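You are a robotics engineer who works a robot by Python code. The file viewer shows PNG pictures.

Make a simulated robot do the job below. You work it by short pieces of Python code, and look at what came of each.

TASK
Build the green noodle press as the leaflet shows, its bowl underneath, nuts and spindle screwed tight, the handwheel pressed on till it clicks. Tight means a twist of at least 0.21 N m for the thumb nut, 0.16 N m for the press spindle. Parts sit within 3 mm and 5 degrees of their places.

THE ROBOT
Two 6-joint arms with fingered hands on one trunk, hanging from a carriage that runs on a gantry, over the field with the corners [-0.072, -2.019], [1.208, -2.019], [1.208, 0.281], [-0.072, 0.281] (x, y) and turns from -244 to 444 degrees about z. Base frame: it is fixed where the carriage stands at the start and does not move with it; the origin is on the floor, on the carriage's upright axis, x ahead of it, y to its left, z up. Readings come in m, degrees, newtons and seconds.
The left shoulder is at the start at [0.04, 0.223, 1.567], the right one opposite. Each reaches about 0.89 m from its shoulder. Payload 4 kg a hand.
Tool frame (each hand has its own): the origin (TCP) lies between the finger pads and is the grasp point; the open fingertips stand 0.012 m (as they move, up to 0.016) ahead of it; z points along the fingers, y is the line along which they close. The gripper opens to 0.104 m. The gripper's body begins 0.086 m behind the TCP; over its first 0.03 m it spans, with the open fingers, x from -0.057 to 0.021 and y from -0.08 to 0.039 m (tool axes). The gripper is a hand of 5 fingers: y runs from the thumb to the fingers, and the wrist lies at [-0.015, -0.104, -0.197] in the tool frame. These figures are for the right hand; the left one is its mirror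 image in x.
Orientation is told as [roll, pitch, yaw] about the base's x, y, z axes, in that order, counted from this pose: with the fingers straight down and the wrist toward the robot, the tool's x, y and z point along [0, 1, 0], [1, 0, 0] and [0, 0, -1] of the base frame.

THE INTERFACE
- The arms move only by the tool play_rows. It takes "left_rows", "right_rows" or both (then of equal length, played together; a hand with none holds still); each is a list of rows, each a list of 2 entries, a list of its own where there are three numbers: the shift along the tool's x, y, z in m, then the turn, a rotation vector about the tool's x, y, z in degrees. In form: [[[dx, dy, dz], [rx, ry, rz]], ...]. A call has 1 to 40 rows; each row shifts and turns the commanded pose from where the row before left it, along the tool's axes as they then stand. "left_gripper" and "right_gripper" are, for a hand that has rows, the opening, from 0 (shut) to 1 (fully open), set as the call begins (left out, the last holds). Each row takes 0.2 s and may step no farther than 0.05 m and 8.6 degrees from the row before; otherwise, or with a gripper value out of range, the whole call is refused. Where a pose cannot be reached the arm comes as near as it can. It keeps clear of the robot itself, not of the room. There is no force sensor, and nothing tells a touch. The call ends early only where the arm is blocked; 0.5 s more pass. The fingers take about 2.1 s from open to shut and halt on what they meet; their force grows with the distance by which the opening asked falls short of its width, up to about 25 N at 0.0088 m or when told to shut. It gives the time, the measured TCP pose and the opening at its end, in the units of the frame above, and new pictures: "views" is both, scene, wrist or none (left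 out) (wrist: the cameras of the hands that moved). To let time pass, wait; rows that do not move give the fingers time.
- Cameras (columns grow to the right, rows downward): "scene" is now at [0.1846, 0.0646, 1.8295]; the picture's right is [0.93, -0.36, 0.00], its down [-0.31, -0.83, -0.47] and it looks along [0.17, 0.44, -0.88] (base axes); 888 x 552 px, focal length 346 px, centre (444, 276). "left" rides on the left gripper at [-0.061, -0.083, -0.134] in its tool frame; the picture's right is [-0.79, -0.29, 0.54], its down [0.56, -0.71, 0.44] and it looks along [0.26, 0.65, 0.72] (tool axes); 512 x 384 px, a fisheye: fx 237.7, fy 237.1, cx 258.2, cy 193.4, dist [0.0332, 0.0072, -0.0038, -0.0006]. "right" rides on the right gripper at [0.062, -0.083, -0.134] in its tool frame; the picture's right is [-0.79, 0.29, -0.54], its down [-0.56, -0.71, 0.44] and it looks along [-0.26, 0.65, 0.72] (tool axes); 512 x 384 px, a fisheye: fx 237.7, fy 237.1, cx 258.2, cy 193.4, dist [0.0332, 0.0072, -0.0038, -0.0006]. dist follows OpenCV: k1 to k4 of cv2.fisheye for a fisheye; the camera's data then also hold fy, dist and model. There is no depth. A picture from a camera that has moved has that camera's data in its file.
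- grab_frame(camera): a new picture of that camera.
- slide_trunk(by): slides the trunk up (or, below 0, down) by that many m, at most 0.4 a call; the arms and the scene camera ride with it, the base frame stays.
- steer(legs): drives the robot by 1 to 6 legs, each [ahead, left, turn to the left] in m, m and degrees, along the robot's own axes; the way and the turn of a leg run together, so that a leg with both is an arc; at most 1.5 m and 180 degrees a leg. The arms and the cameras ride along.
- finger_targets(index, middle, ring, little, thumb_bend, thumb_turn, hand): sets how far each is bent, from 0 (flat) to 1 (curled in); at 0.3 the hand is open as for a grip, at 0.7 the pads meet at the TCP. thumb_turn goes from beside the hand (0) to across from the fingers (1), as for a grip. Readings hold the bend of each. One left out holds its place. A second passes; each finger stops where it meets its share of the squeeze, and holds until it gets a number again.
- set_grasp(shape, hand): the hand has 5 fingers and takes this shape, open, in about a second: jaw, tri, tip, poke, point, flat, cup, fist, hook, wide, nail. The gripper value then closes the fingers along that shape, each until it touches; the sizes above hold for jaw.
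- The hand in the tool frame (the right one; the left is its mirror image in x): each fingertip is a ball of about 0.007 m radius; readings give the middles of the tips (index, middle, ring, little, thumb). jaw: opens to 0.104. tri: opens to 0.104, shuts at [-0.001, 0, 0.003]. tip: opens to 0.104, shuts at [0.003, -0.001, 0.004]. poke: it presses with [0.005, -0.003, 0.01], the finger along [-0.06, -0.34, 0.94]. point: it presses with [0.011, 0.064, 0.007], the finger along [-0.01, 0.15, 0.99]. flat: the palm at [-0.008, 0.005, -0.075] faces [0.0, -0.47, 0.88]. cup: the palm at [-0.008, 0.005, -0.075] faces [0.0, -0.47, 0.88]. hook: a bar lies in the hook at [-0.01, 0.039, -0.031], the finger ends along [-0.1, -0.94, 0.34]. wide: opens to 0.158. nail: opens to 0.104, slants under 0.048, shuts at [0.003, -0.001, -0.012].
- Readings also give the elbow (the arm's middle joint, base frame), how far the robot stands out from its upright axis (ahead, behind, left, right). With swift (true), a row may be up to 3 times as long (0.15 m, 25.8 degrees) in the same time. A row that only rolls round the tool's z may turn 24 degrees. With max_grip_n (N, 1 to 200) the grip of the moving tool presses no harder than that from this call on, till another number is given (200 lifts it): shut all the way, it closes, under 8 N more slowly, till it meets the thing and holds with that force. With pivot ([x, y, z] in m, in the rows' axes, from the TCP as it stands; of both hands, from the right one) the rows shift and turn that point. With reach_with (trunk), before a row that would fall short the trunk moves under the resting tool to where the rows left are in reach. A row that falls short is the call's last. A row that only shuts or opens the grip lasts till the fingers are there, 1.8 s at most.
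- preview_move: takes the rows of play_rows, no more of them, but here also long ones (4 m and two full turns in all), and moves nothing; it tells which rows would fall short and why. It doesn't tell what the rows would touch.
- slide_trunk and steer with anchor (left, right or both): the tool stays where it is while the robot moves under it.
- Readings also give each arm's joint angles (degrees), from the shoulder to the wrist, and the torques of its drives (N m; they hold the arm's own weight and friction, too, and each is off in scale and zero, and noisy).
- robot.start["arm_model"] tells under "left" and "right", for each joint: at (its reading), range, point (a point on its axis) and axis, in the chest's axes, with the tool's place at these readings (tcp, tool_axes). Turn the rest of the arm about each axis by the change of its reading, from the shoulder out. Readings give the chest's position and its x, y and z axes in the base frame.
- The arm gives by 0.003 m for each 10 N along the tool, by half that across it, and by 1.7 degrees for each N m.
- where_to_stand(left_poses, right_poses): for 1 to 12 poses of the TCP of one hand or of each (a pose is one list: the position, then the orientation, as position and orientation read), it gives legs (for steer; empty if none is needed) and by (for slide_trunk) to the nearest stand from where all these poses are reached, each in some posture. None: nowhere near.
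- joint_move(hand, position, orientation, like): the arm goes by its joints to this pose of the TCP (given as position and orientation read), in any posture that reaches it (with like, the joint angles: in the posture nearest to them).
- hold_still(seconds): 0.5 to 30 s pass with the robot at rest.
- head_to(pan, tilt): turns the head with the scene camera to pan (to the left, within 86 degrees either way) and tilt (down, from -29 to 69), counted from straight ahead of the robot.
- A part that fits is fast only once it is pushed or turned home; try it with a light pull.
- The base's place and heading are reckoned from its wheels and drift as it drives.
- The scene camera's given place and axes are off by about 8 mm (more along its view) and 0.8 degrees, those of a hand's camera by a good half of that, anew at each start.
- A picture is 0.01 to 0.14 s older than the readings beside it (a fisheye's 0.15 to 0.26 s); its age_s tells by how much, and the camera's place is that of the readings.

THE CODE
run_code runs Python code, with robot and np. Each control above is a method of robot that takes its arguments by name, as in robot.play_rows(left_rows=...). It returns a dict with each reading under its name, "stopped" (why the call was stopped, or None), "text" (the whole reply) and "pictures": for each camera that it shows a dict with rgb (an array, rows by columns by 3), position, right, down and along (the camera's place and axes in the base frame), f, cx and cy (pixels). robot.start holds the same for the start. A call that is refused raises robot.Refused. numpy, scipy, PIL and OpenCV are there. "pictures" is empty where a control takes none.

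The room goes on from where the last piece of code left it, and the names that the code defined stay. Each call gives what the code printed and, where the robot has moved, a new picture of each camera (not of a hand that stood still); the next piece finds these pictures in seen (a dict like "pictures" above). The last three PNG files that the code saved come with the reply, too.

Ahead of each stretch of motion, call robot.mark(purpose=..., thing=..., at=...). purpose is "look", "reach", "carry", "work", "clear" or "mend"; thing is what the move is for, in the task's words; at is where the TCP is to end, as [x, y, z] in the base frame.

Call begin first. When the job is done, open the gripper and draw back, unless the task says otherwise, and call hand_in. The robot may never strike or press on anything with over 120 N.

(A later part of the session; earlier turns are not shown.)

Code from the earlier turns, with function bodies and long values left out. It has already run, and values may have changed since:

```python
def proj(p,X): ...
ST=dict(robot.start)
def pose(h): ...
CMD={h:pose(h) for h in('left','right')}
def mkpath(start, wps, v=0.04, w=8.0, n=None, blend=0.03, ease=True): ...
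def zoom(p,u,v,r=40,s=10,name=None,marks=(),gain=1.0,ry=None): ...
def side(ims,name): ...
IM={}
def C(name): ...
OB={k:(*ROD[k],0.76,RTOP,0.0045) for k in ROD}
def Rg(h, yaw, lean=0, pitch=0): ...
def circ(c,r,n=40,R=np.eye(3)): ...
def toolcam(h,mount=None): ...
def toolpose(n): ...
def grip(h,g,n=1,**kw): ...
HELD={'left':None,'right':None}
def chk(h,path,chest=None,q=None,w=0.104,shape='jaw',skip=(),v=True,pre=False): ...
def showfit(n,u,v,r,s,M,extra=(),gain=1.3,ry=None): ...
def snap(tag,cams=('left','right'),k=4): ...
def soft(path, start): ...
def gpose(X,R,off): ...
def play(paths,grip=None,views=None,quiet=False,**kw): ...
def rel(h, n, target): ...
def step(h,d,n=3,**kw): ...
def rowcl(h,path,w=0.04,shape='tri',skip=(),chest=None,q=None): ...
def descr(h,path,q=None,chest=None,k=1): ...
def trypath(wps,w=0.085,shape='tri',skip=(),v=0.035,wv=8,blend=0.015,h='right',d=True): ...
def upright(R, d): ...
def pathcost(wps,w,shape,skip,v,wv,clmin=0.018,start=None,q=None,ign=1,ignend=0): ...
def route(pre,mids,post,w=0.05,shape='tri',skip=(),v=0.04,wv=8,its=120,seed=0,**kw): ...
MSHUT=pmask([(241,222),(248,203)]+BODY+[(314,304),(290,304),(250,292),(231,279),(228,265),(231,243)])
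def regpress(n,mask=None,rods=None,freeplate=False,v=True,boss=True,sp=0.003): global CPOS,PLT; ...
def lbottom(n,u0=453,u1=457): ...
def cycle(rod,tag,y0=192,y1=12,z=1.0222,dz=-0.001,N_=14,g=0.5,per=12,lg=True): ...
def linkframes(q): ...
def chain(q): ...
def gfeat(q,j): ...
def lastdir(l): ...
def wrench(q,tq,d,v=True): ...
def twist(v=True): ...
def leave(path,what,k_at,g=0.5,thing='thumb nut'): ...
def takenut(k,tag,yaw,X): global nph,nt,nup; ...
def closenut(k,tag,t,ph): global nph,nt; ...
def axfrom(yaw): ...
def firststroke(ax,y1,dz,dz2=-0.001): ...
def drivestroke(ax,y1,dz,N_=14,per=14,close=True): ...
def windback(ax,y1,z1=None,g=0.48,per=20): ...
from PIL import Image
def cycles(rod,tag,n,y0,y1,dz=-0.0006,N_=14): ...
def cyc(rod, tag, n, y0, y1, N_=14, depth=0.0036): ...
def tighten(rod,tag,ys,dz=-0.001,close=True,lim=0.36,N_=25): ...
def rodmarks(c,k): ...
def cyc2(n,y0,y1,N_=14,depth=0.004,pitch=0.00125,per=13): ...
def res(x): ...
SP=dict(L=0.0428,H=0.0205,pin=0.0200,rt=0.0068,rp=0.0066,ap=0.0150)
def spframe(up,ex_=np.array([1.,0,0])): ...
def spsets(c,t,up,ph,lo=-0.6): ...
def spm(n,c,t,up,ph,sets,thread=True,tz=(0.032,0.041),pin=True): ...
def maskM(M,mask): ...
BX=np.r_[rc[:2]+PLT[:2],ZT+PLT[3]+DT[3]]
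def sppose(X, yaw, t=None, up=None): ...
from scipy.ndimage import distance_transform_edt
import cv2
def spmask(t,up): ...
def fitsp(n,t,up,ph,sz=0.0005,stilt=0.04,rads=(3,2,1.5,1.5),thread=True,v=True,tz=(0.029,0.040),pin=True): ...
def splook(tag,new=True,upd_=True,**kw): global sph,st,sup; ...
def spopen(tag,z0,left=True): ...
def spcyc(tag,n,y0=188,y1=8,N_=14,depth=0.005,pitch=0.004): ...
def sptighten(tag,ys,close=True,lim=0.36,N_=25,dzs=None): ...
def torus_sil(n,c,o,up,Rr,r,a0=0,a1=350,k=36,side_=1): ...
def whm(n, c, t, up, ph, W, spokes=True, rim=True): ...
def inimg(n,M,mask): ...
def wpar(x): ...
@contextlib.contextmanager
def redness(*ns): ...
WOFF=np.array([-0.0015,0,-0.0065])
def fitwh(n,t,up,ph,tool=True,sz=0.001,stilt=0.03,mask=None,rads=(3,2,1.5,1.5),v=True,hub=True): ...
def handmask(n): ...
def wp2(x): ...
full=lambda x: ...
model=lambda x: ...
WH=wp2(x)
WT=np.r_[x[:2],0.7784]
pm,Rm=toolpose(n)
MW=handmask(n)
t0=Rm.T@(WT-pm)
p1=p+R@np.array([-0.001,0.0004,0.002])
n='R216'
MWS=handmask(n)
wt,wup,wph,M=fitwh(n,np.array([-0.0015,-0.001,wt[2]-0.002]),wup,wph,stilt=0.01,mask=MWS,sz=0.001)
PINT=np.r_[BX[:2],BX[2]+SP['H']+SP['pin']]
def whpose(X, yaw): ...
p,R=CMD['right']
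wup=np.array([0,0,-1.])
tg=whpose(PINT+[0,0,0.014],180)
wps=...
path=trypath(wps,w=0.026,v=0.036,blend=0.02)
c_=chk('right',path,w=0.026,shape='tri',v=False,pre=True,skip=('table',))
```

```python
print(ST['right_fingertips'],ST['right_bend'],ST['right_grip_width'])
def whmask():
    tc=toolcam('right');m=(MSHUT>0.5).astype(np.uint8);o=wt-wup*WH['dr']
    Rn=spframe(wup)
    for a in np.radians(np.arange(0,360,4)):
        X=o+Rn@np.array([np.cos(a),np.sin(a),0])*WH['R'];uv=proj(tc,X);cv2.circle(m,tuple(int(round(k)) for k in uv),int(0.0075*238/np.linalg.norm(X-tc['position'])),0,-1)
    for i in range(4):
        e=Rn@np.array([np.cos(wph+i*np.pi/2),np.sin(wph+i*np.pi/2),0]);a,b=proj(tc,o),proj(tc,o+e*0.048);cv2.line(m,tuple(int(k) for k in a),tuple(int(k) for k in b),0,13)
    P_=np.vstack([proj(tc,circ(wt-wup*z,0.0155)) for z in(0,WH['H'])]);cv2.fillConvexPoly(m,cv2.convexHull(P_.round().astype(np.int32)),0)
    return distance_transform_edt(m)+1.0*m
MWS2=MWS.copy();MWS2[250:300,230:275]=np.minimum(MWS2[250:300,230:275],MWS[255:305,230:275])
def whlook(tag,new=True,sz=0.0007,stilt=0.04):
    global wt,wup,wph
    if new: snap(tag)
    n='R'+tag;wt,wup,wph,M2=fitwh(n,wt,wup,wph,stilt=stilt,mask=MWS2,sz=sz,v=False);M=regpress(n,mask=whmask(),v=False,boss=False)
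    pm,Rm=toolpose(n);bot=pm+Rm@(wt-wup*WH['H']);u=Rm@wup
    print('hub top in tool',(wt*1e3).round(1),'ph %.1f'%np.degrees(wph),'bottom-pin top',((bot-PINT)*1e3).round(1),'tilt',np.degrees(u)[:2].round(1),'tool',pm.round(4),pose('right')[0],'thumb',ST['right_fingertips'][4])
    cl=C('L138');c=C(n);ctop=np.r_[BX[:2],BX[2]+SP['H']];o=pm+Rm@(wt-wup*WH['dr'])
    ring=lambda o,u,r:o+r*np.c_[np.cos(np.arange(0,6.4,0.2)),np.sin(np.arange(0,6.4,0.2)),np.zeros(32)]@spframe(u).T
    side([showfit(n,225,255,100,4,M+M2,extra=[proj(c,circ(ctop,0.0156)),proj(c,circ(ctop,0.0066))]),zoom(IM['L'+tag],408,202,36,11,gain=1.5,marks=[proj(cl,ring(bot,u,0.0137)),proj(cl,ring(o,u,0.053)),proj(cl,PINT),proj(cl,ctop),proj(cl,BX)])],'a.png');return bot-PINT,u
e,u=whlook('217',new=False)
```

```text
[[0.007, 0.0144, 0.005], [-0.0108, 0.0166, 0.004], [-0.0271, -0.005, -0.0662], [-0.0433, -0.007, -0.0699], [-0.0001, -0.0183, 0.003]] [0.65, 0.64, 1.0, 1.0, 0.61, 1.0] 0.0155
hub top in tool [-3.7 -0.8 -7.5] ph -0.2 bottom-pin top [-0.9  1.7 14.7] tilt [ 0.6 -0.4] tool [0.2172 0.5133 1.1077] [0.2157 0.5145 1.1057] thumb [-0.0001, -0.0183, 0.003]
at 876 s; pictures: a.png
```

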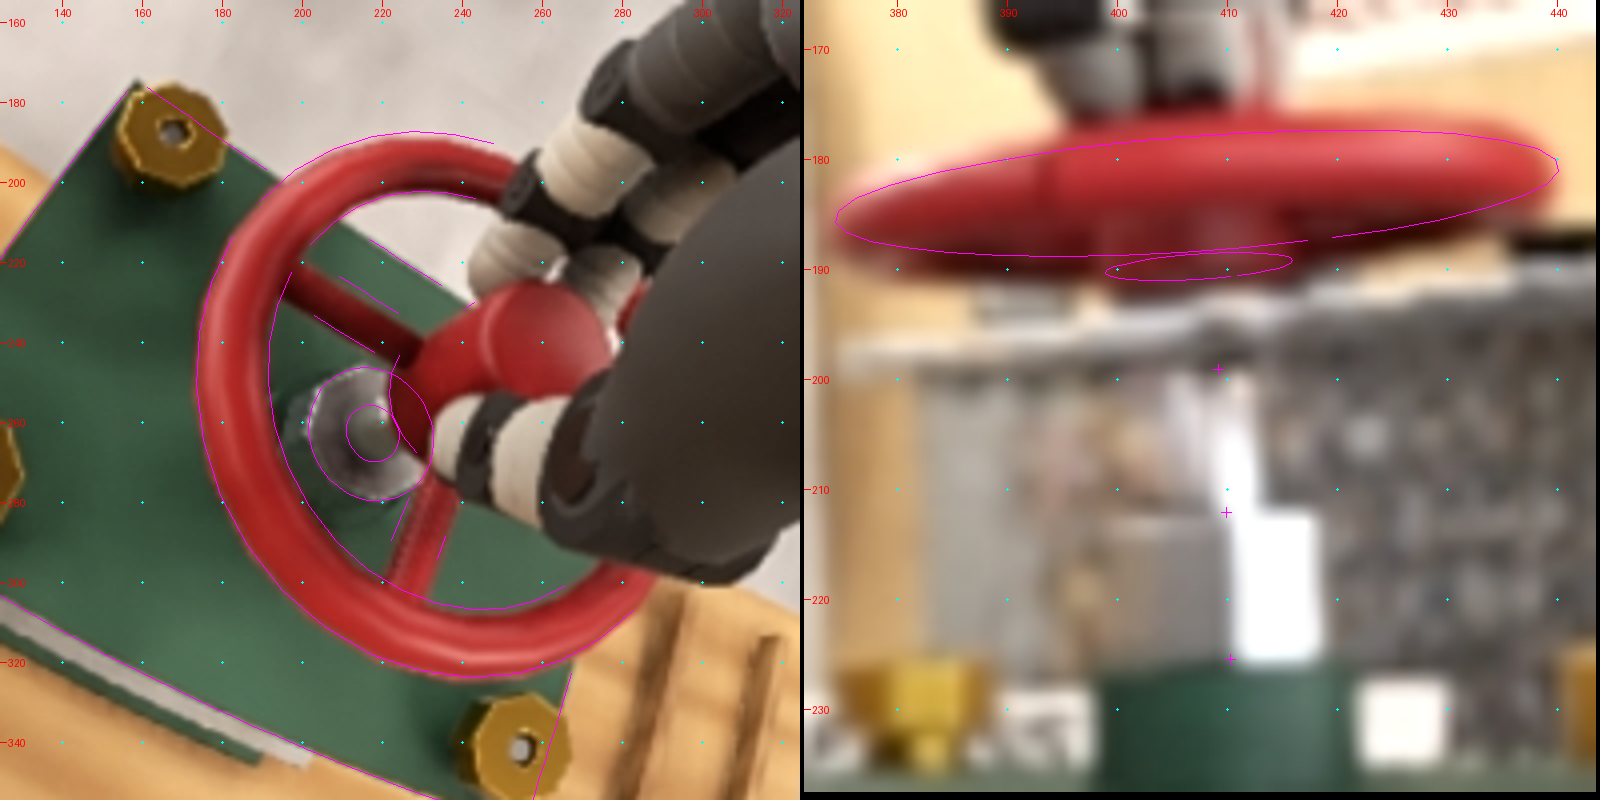

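```python
step('right',[0.0009,-0.0013,-0.0102],n=3)
e,u=whlook('218')
```

```text
right [0.2186 0.514  1.0961] [0.2, 0.2, 179.8] err mm [-0.1  3.2 -0.9] deg 0.35 w 0.0155 q [26.2, 40.3, 0.0, 88.5, 76.5, -102.4, -64.4]
hub top in tool [-3.6 -1.  -7.6] ph -0.1 bottom-pin top [0.9 0.9 6.1] tilt [ 0.9 -0.7] tool [0.219  0.5123 1.0991] [0.2186 0.514  1.0961] thumb [-0.0001, -0.0183, 0.003]
at 877 s; pictures: scene, right, a.png
```

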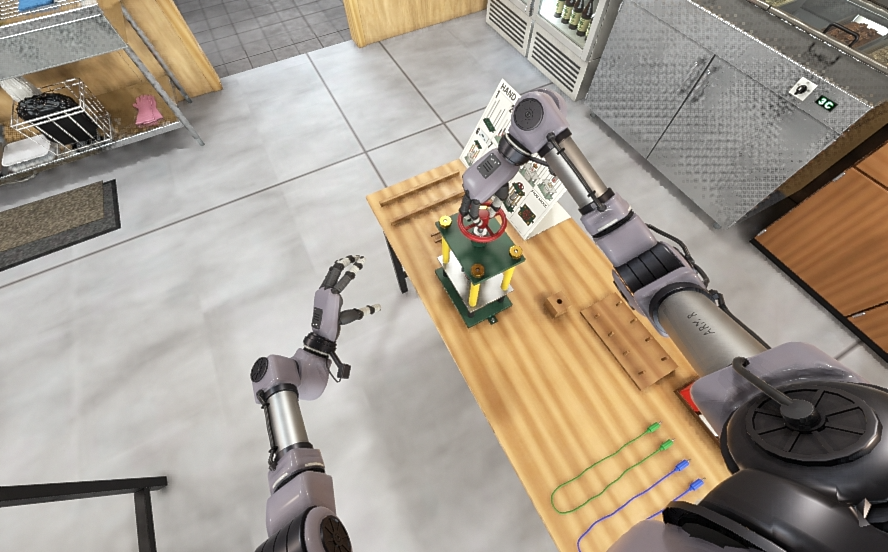

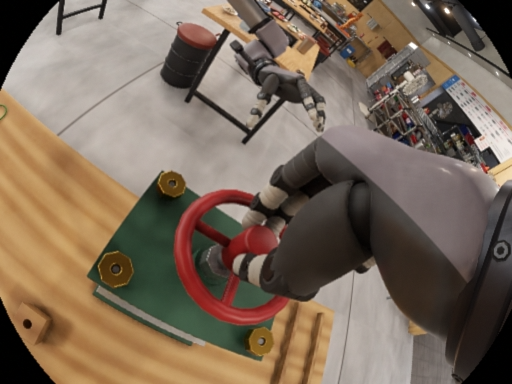

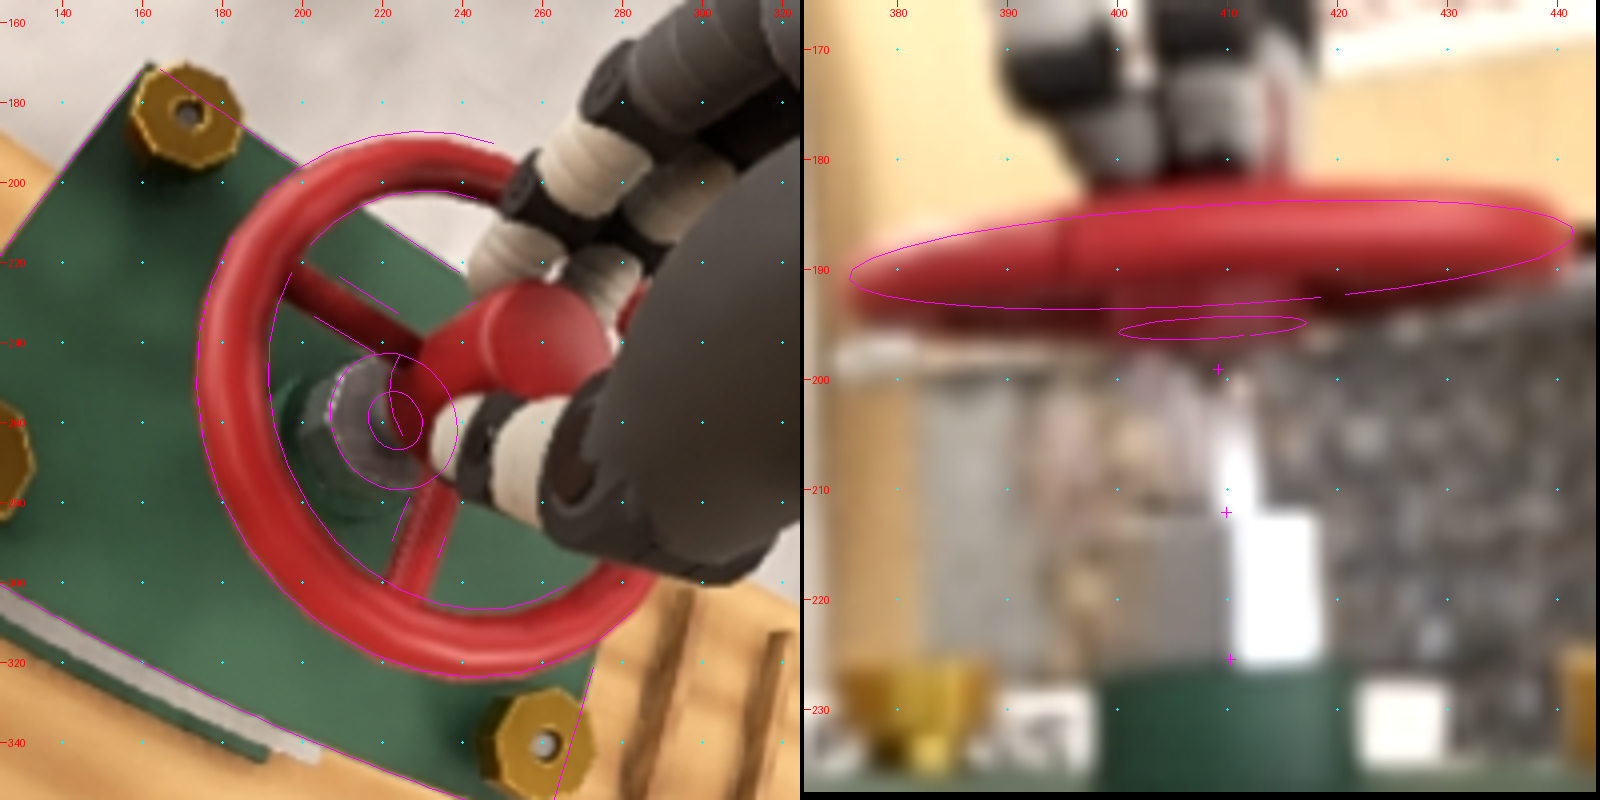

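```python
p,R=CMD['right']
play({'right':[(p+np.array(d)*1e-3,R) for d in[(-0.4,-0.5,-0.5),(-0.5,-0.6,-3),(-0.5,-0.6,-6),(-0.5,-0.6,-8.5)]]});twist()
e,u=whlook('219')
```

```text
right [0.2172 0.5129 1.0878] [0.2, 0.2, 179.8] err mm [-1.   2.7 -0.7] deg 0.35 w 0.0156 q [25.6, 39.7, 0.0, 88.1, 75.8, -101.9, -65.2]
hand exerts F [-0.3 -0.8 -0. ] M [ 0.02 -0.02  0.05] sd Mz 0.09
hub top in tool [-3.9 -1.3 -7.6] ph 0.0 bottom-pin top [-0.6  0.1 -3.4] tilt [1.8 0.2] tool [0.2178 0.5118 1.0896] [0.2172 0.5129 1.0878] thumb [0.0006, -0.0186, 0.004]
at 878 s; pictures: scene, right, a.png
```

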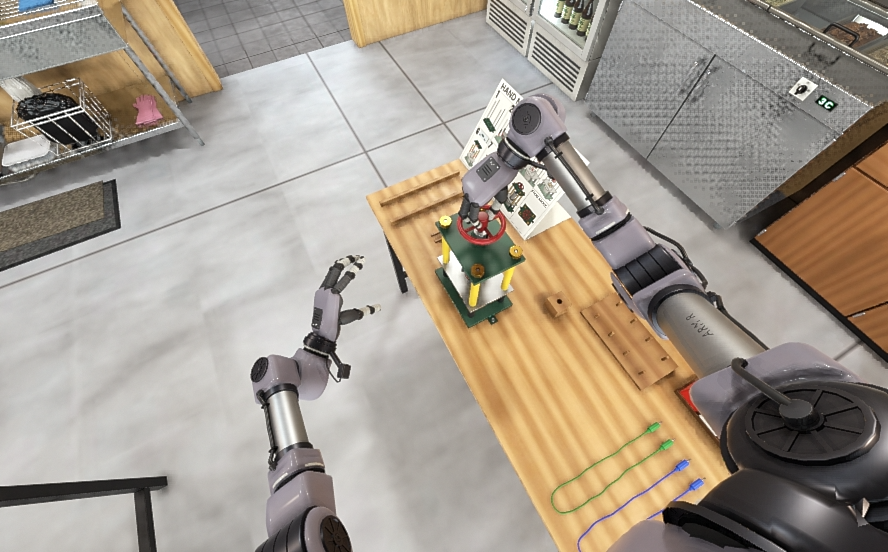

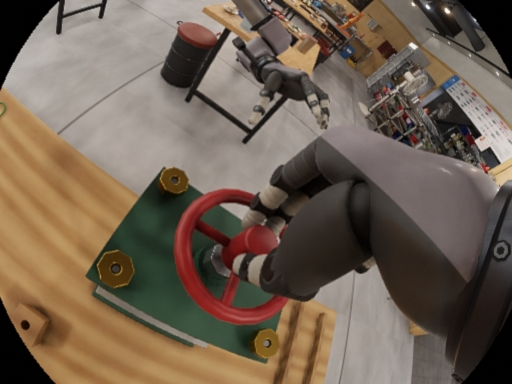

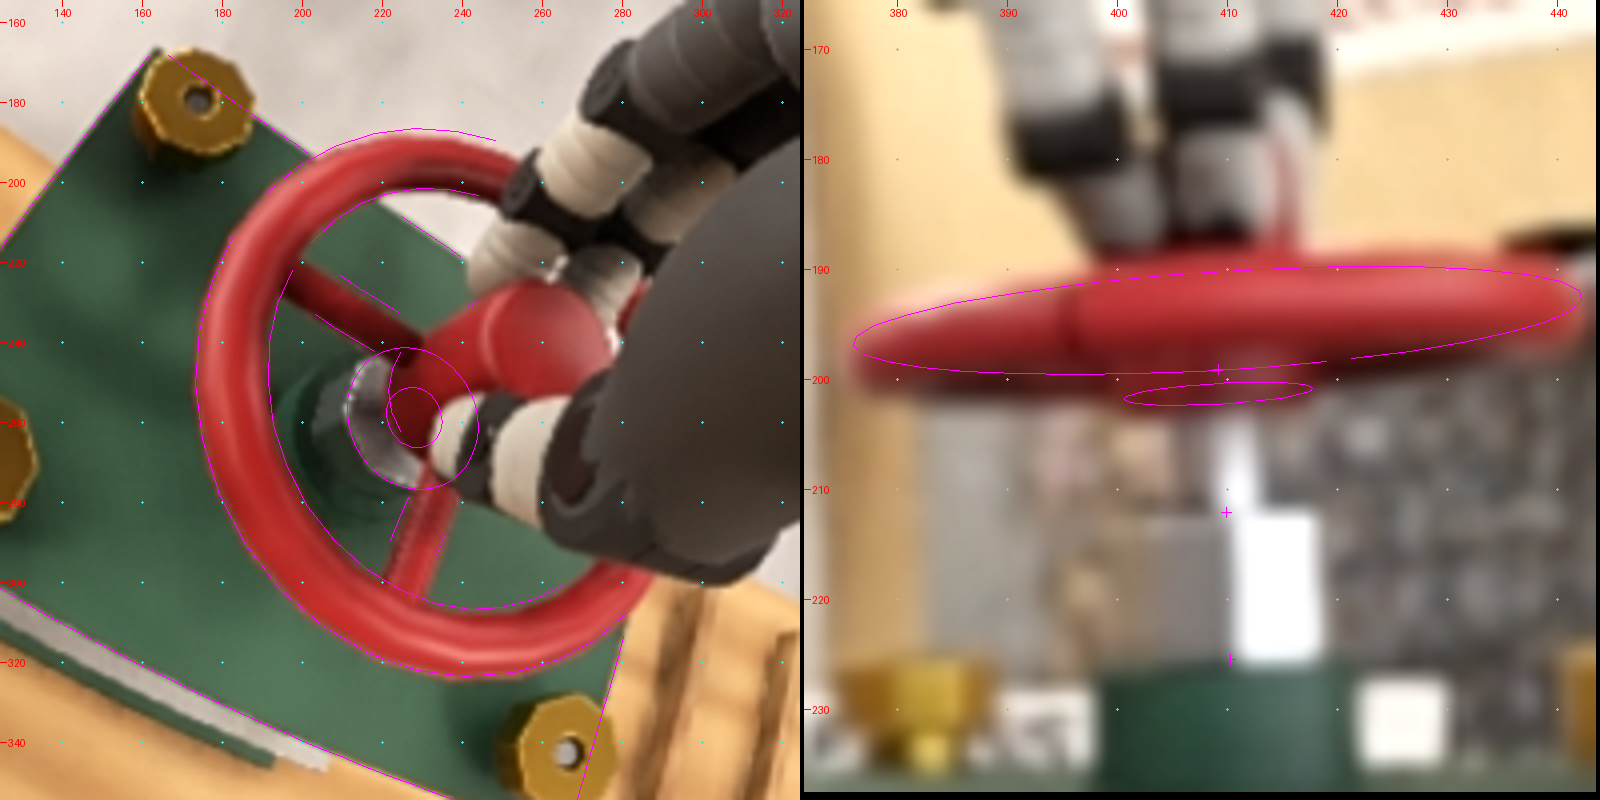

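```python
robot.mark(purpose='work',thing='handwheel',at=[0.2175,0.5135,1.072])
for i,dz in enumerate([0.007,0.004,0.003,0.003]):
    p,R=CMD['right'];d=np.array([0,0.0003 if i==0 else 0,-dz])
    play({'right':[(p+d*0.6,R),(p+d,R)]},quiet=True);w=twist(False);er=(pose('right')[0]-CMD['right'][0])*1e3
    print(i,pose('right')[0],er.round(1),w[:3].round(1),ST['right_fingertips'][4])
    if w[2]>8 or np.abs(w[:2]).max()>7: break
e,u=whlook('220',sz=0.002)
```

```text
0 [0.2163 0.5125 1.0804] [-1.9  2.  -1.1] [ 0.7 -0.1  0.4] [0.0006, -0.0186, 0.004]
1 [0.2162 0.513  1.075 ] [-2.   2.5 -2.5] [-0.5  0.2 -0.9] [-0.0002, -0.0194, 0.0028]
2 [0.2156 0.5123 1.075 ] [-2.6  1.8  0.5] [-1.7  1.2  1.5] [-0.0002, -0.0194, 0.0028]
3 [0.2161 0.513  1.0724] [-2.1  2.5  0.9] [-3.2  1.2  6.8] [-0.0002, -0.0194, 0.0028]
hub top in tool [-4.2 -1.3 -7.9] ph 0.9 bottom-pin top [ -0.9  -0.2 -17.5] tilt [1.4 0.7] tool [0.2173 0.5115 1.0752] [0.2161 0.513  1.0724] thumb [-0.0002, -0.0194, 0.0028]
at 880 s; pictures: scene, right, a.png
```

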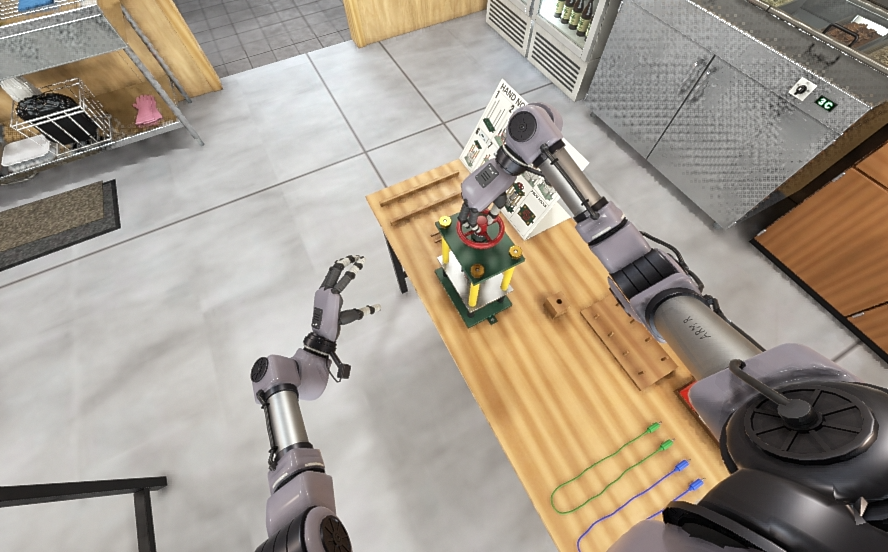

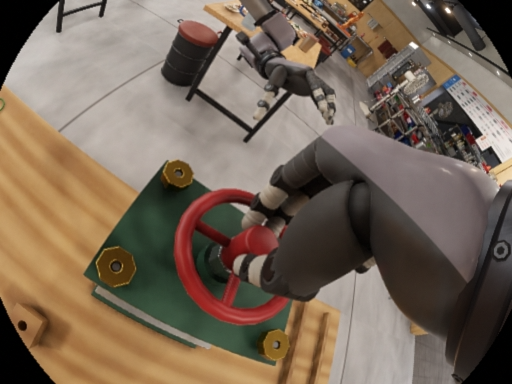

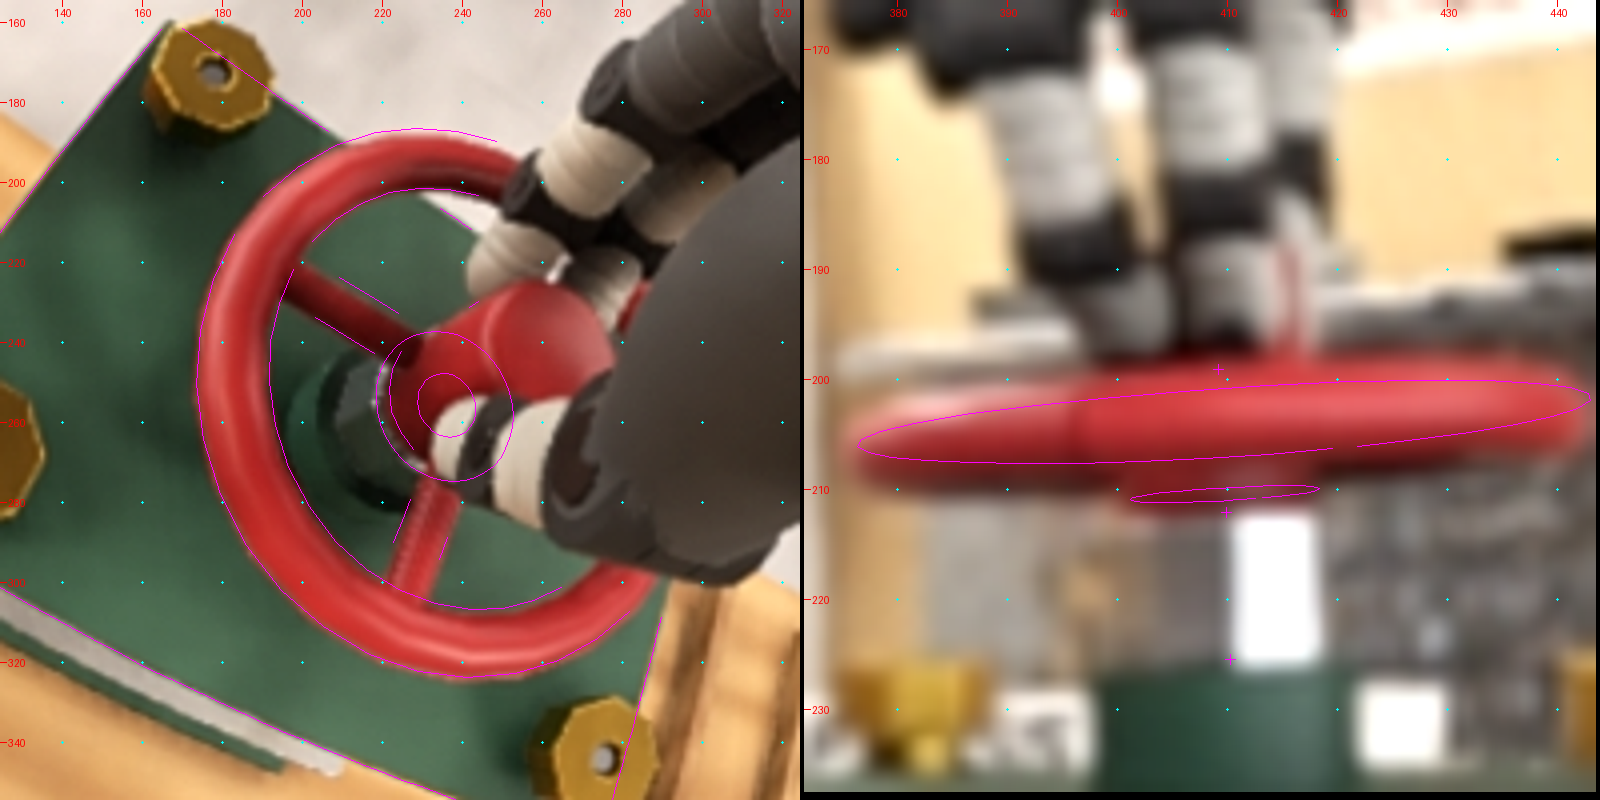

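```python
def whz(n,ref='L220'):
    # rim height in the side view against the top plate, in mm, relative to picture ref
    def prof(n,u0,u1,v0,v1,f):
        a=IM[n]['f_'][v0:v1,u0:u1];return f(a).mean(1)
    def cen(n):
        r=prof(n,385,432,188,216,lambda a:np.clip(((a[...,0]-a[...,1])/(a[...,0]+a[...,1]+12)-0.18)/0.25,0,1));vr=(r*np.arange(188,216)).sum()/r.sum()
        g=prof(n,352,372,234,256,lambda a:np.clip((a[...,1]-a[...,0])/25,0,1));vg=(g*np.arange(234,256)).sum()/g.sum();return vr,vg
    a,b=cen(n),cen(ref);return -((a[0]-b[0])-(a[1]-b[1]))*1.55
for i,dz in enumerate([0.003,0.003,0.003]):
    p,R=CMD['right'];d=np.array([0,0,-dz])
    play({'right':[(p+d*0.6,R),(p+d,R)]},quiet=True);w=twist(False);er=(pose('right')[0]-CMD['right'][0])*1e3;snap('221_%d'%i,cams=('left',))
    print(i,pose('right')[0],er.round(1),w[:3].round(1),ST['right_fingertips'][4],'wheel dz %.2f'%whz('L221_%d'%i))
    if w[2]>24 or np.abs(w[:2]).max()>12: break
e,u=whlook('221',sz=0.002)
```

```text
0 [0.2161 0.5131 1.072 ] [-2.1  2.6  3.5] [-6.   0.4 13.6] [-0.0002, -0.0194, 0.0028] wheel dz -0.42
1 [0.2155 0.5139 1.0725] [-2.7  3.4  7. ] [-7.  -0.1 17.4] [-0.0002, -0.0194, 0.0028] wheel dz -0.39
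2 [0.2155 0.5141 1.0722] [-2.7  3.6  9.7] [-8.   0.2 21.6] [-0.0002, -0.0194, 0.0028] wheel dz -0.39
hub top in tool [-3.5  0.1 -7.7] ph -0.4 bottom-pin top [ -0.4  -0.1 -19.1] tilt [-1.5  0. ] tool [0.2173 0.512  1.0738] [0.2155 0.5141 1.0722] thumb [-0.0002, -0.0194, 0.0028]
at 882 s; pictures: scene, a.png
```

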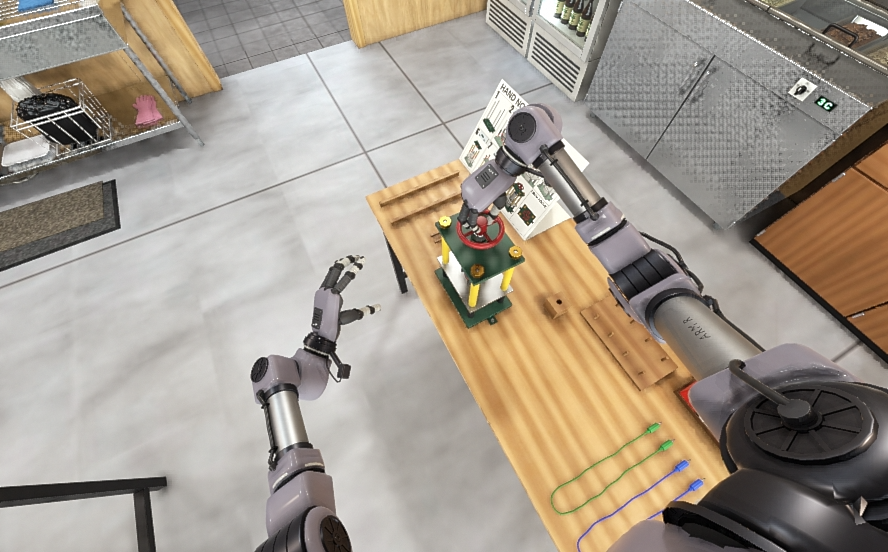

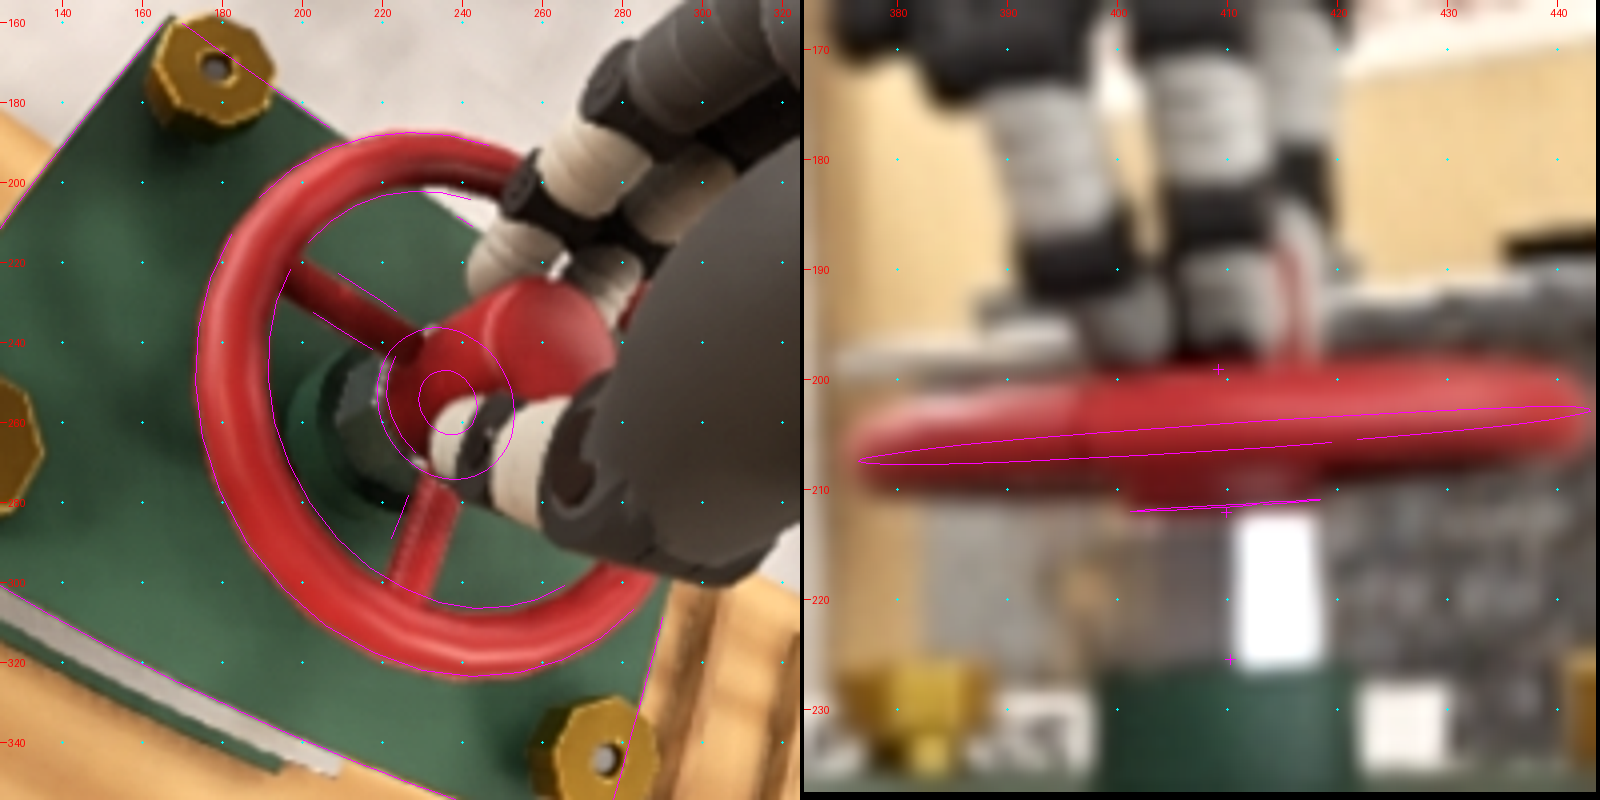

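```python
p,R=CMD['right'];print(p)
play({'right':[(p+[0,0,dz],R) for dz in(0.005,0.010,0.013,0.0148)]},quiet=True);w=twist();snap('222')
print(pose('right')[0],((pose('right')[0]-CMD['right'][0])*1e3).round(1),ST['right_fingertips'][4],'wheel dz %.2f'%whz('L222'))
side([zoom(IM[n],408,208,36,9,gain=1.5,ry=22) for n in('L221','L222')],'a.png')
```

```text
[0.2182 0.5105 1.0625]
hand exerts F [-0.7  1.4 -5.8] M [-0.01  0.   -0.  ] sd Mz 0.09
[0.2175 0.5141 1.0736] [-0.7  3.6 -3.7] [-0.0002, -0.0194, 0.0028] wheel dz -0.35
at 883 s; pictures: scene, a.png
```

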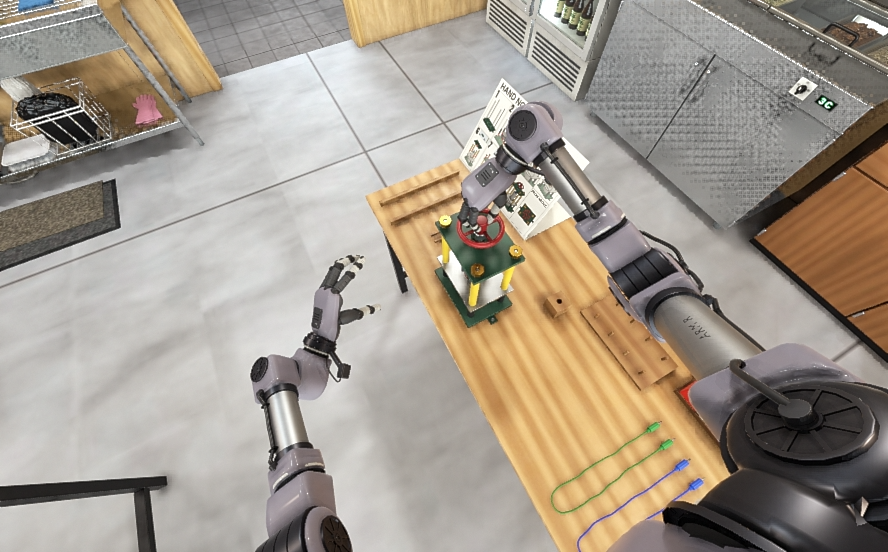

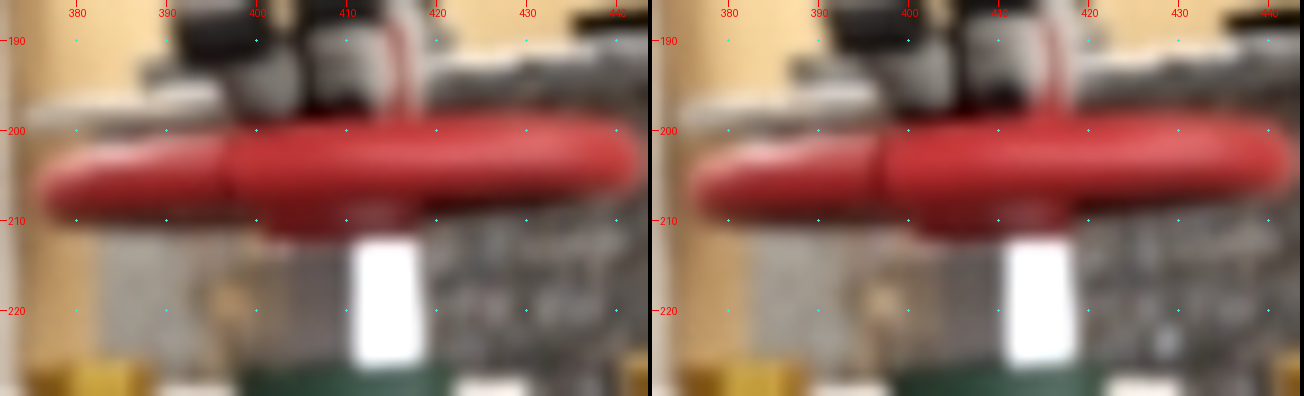

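```python
HELD['right']=None;OB.pop('sppin');OB['wheel']=(*BX[:2],1.043,1.060,0.054);OB['hub']=(*BX[:2],1.043,1.081,0.014)
p,R=CMD['right'];p1=p+[0,0,-0.003]
start=(p1,R);wps=[(p1+[0,0,0.05],R),(np.array([0.16,0.33,1.12]),Rg('right',150))]
path=soft(mkpath(start,wps,0.035,8,blend=0.02),start)
c_=chk('right',[start]+path,w=0.075,shape='tri',pre=True);rowcl('right',[start]+path,w=0.075,shape='tri');descr('right',[start]+path)
assert c_['ok'] and c_['step']<20
robot.mark(purpose='clear',thing='handwheel',at=[0.16,0.33,1.12])
play({'right':[start]},{'right':0.55},quiet=True,max_grip_n=200);print(ST['right_grip_width'])
if ST['right_grip_width']<0.045: grip('right',0.55,max_grip_n=200)
play({'right':path},{'right':1.0},max_grip_n=200)
snap('223',cams=('left','right','scene'))
zoom(IM['L223'],405,285,100,5,'a.png',gain=1.5);zoom(IM['S223'],480,265,70,7,'b.png')
```

```text
chk right n 11 err 0.0760 margin 0 step 24 clear 0.003 wheel row 0 end [-25.  77.   0. 144.  70. -48.  -4.]  | right hand would fall short: row 8, 9, 10 (row 8: the arm can't take that pose from this posture; short by 0.021 m and 3.0 degrees; the last pose is in reach with the trunk moved by 0.05 m; with reach_with the robot looks for a place from which the rows are in reach)
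3:wheel 15:wheel 34:hub 46:hub 55:wheel 65:wheel 82:wheel 99:wheel 123:nA 131:nA 131:nA
[0.218 0.51  1.074] [  0.   0. 180.] [  25.   39.   87.   75. -101.  -67.]
[0.218 0.51  1.087] [  0.   0. 180.] [  25.   40.   88.   76. -102.  -65.]
[0.218 0.51  1.112] [  0.   0. 180.] [  26.   42.   91.   79. -103.  -62.]
[0.21  0.485 1.124] [  0.   0. 176.] [ 20.  47. 101.  83. -96. -53.]
[0.2   0.455 1.123] [  0.   0. 171.] [ 10.  54. 111.  86. -86. -44.]
[0.191 0.425 1.122] [  0.   0. 166.] [ -0.  64. 120.  88. -72. -36.]
[0.181 0.396 1.122] [  0.   0. 161.] [-16.  82. 128.  89. -48. -25.]
[0.172 0.366 1.121] [  0.   0. 156.] [-19.  79. 135.  79. -48. -14.]
[0.164 0.342 1.12 ] [  0.   0. 152.] [-23.  77. 141.  73. -48.  -7.]
[0.161 0.333 1.12 ] [  0.   0. 150.] [-24.  77. 144.  71. -48.  -4.]
[0.16 0.33 1.12] [  0.   0. 150.] [-25.  77. 144.  70. -48.  -4.]
Traceback (most recent call last):
  File "code404", line 6, in <module>
    assert c_['ok'] and c_['step']<20
           ^^^^^^^^^^^^^^^^^^^^^^^^^^
AssertionError
at 883 s; pictures: scene
```

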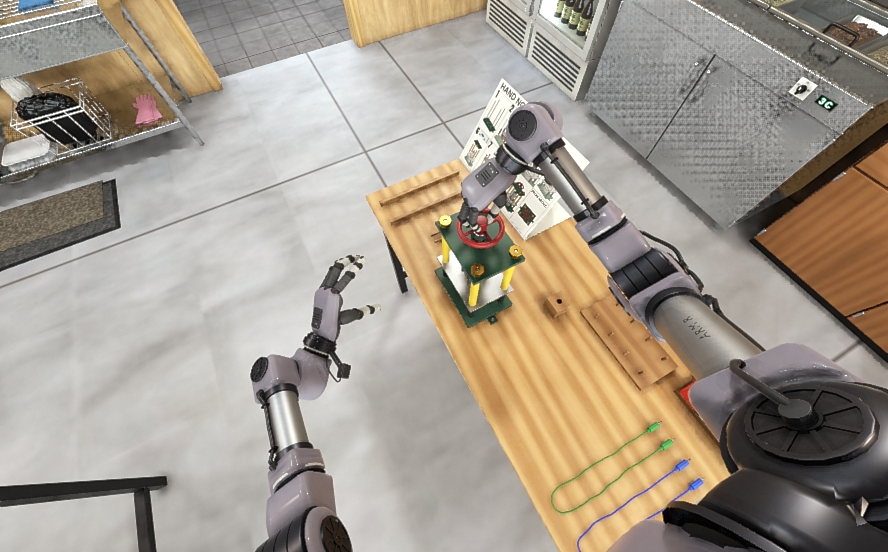

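```python
wps=[(p1+[0,0,0.05],R),(np.array([0.21,0.42,1.118]),Rg('right',188)),(np.array([0.205,0.28,1.01]),Rg('right',198))]
path=soft(mkpath(start,wps,0.035,8,blend=0.02),start)
c_=chk('right',[start]+path,w=0.085,shape='tri',pre=True);rowcl('right',[start]+path,w=0.085,shape='tri');descr('right',[start]+path)
assert c_['ok'] and c_['step']<20
robot.mark(purpose='clear',thing='handwheel',at=[0.205,0.28,1.01])
play({'right':[start]},{'right':0.55},quiet=True,max_grip_n=200);print(ST['right_grip_width'])
if ST['right_grip_width']<0.045: grip('right',0.55,max_grip_n=200)
play({'right':path},{'right':1.0},max_grip_n=200)
snap('223',cams=('left','right','scene'))
zoom(IM['L223'],405,285,100,5,'a.png',gain=1.5);zoom(IM['S223'],480,265,70,7,'b.png')
```

```text
chk right n 13 err 0.0001 margin 12 step 7 clear 0.003 wheel row 0 end [-28.  70.   0. 125.  95. -63. -73.]  | every row is in reach
3:wheel 16:wheel 39:hub 50:hub 54:wheel 61:wheel 63:wheel 63:nB 66:nA 72:nA 83:tp0 88:tp0 89:tp0
[0.218 0.51  1.074] [  0.   0. 180.] [  25.   39.   87.   75. -101.  -67.]
[0.218 0.51  1.087] [  0.   0. 180.] [  25.   40.   88.   76. -102.  -65.]
[0.218 0.509 1.114] [   0.    0. -180.] [  26.   42.   91.   79. -103.  -62.]
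[0.215 0.48  1.122] [   0.    0. -177.] [  21.   47.   98.   85. -101.  -60.]
[0.212 0.448 1.12 ] [   0.    0. -174.] [ 14.  52. 105.  91. -96. -59.]
[0.21  0.416 1.113] [   0.    0. -172.] [  7.  58. 111.  95. -90. -60.]
[0.209 0.389 1.094] [   0.    0. -170.] [ -0.  62. 115.  97. -84. -62.]
[0.208 0.363 1.074] [   0.    0. -168.] [ -8.  66. 118.  98. -77. -65.]
[0.207 0.337 1.054] [   0.    0. -166.] [-15.  69. 121.  98. -71. -68.]
[0.206 0.311 1.034] [   0.    0. -164.] [-21.  70. 123.  97. -66. -70.]
[0.205 0.29  1.018] [   0.    0. -163.] [-26.  71. 124.  96. -64. -72.]
[0.205 0.282 1.012] [   0.    0. -162.] [-27.  70. 125.  95. -63. -73.]
[0.205 0.28  1.01 ] [   0.    0. -162.] [-28.  70. 125.  95. -63. -73.]
0.021
w 0.0537 tips [[0.0083, 0.0342, 0.0035], [-0.0093, 0.0342, 0.0042], [-0.0266, -0.007, -0.0559], [-0.0426, -0.0095, -0.0635], [-0.0004, -0.0352, 0.0032]] bend [0.49, 0.48, 0.96, 0.97, 0.53, 1.0] t 884.5
right [0.2012 0.2842 1.0088] [0.2, 0.2, -162.3] err mm [-3.8  4.2 -1.2] deg 0.41 w 0.104 q [-25.2, 66.2, 0.0, 124.8, 91.9, -66.9, -71.5]
at 887 s; pictures: scene, right, a.png, b.png
```

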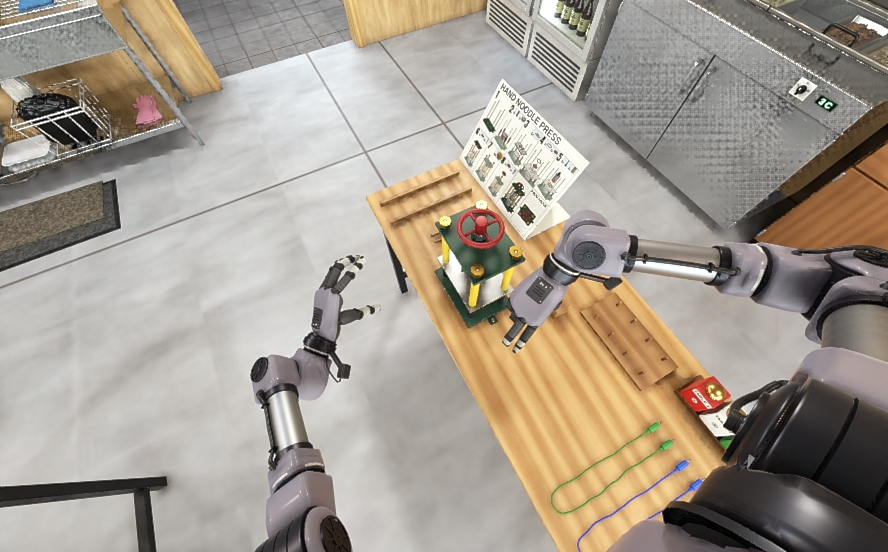

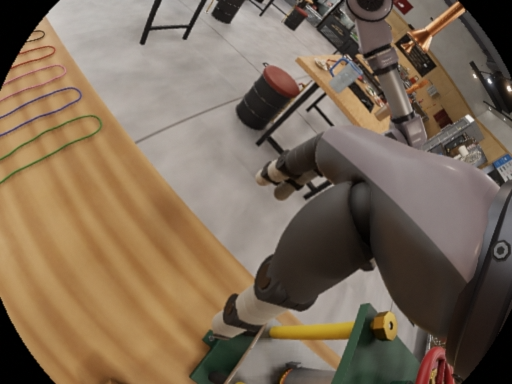

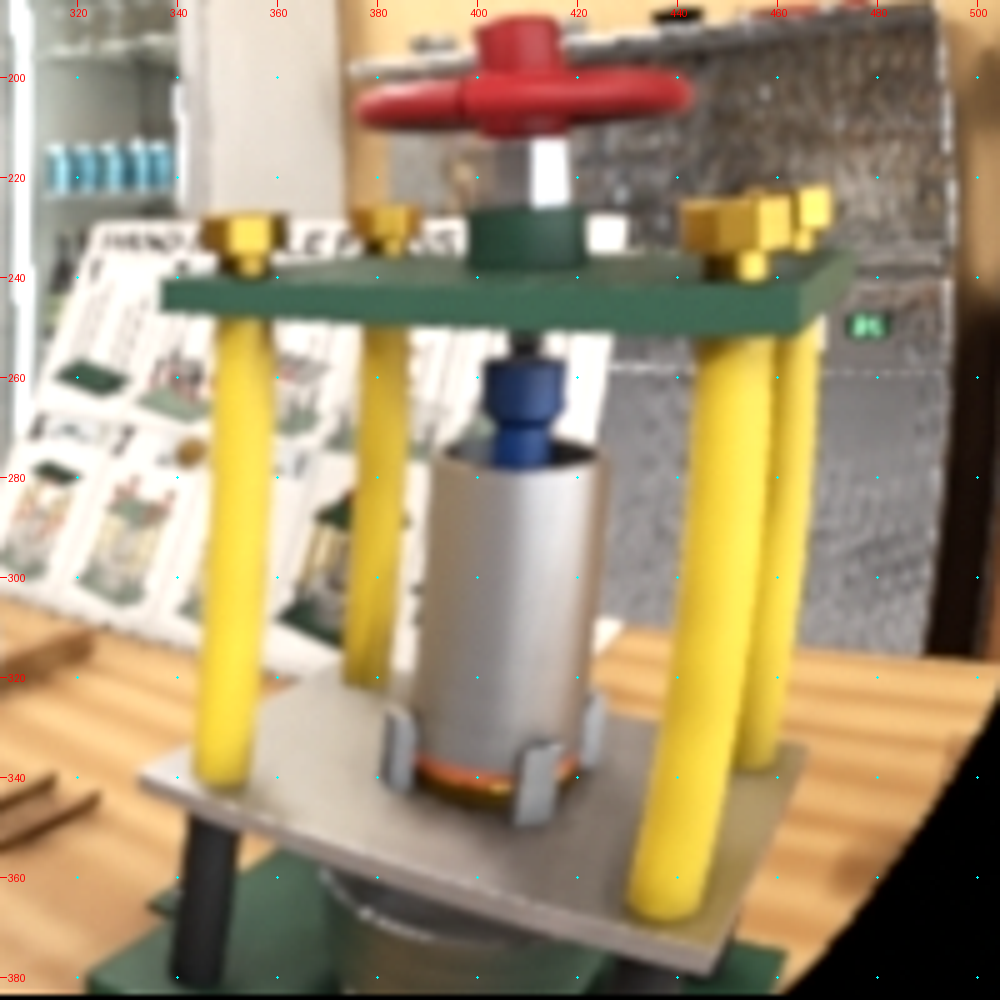

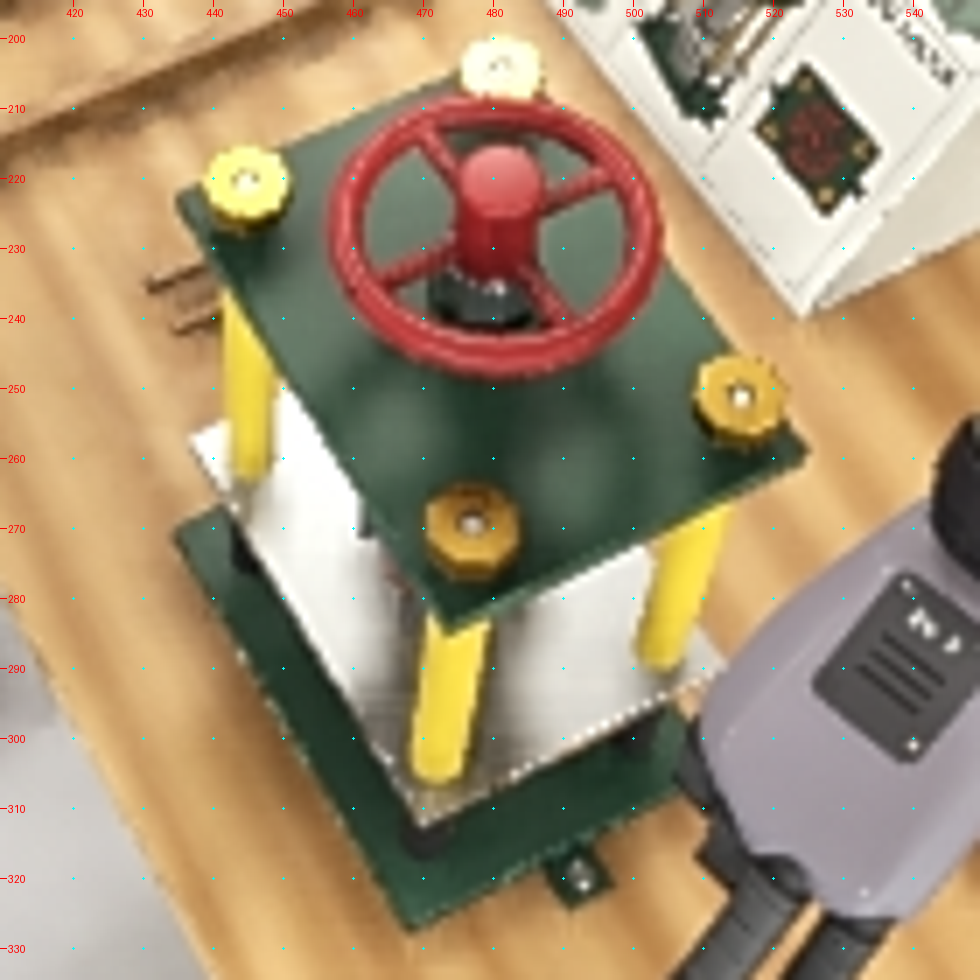

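```python
print('wheel dz',whz('L223','L221'))
side([zoom(IM[n],408,300,85,5,gain=1.5) for n in('L138','L223')],'a.png')
ims=[zoom(IM[n],408,230,70,8,gain=1.5,ry=14) for n in('L175','L188','L198','L223')]
o=Image.new('RGB',(ims[0].width,sum(i.height+4 for i in ims)));y=0
for i in ims: o.paste(i,(0,y));y+=i.height+4
o.save('b.png')
```

```text
wheel dz 3.477262505764905
at 887 s; pictures: a.png, b.png
```

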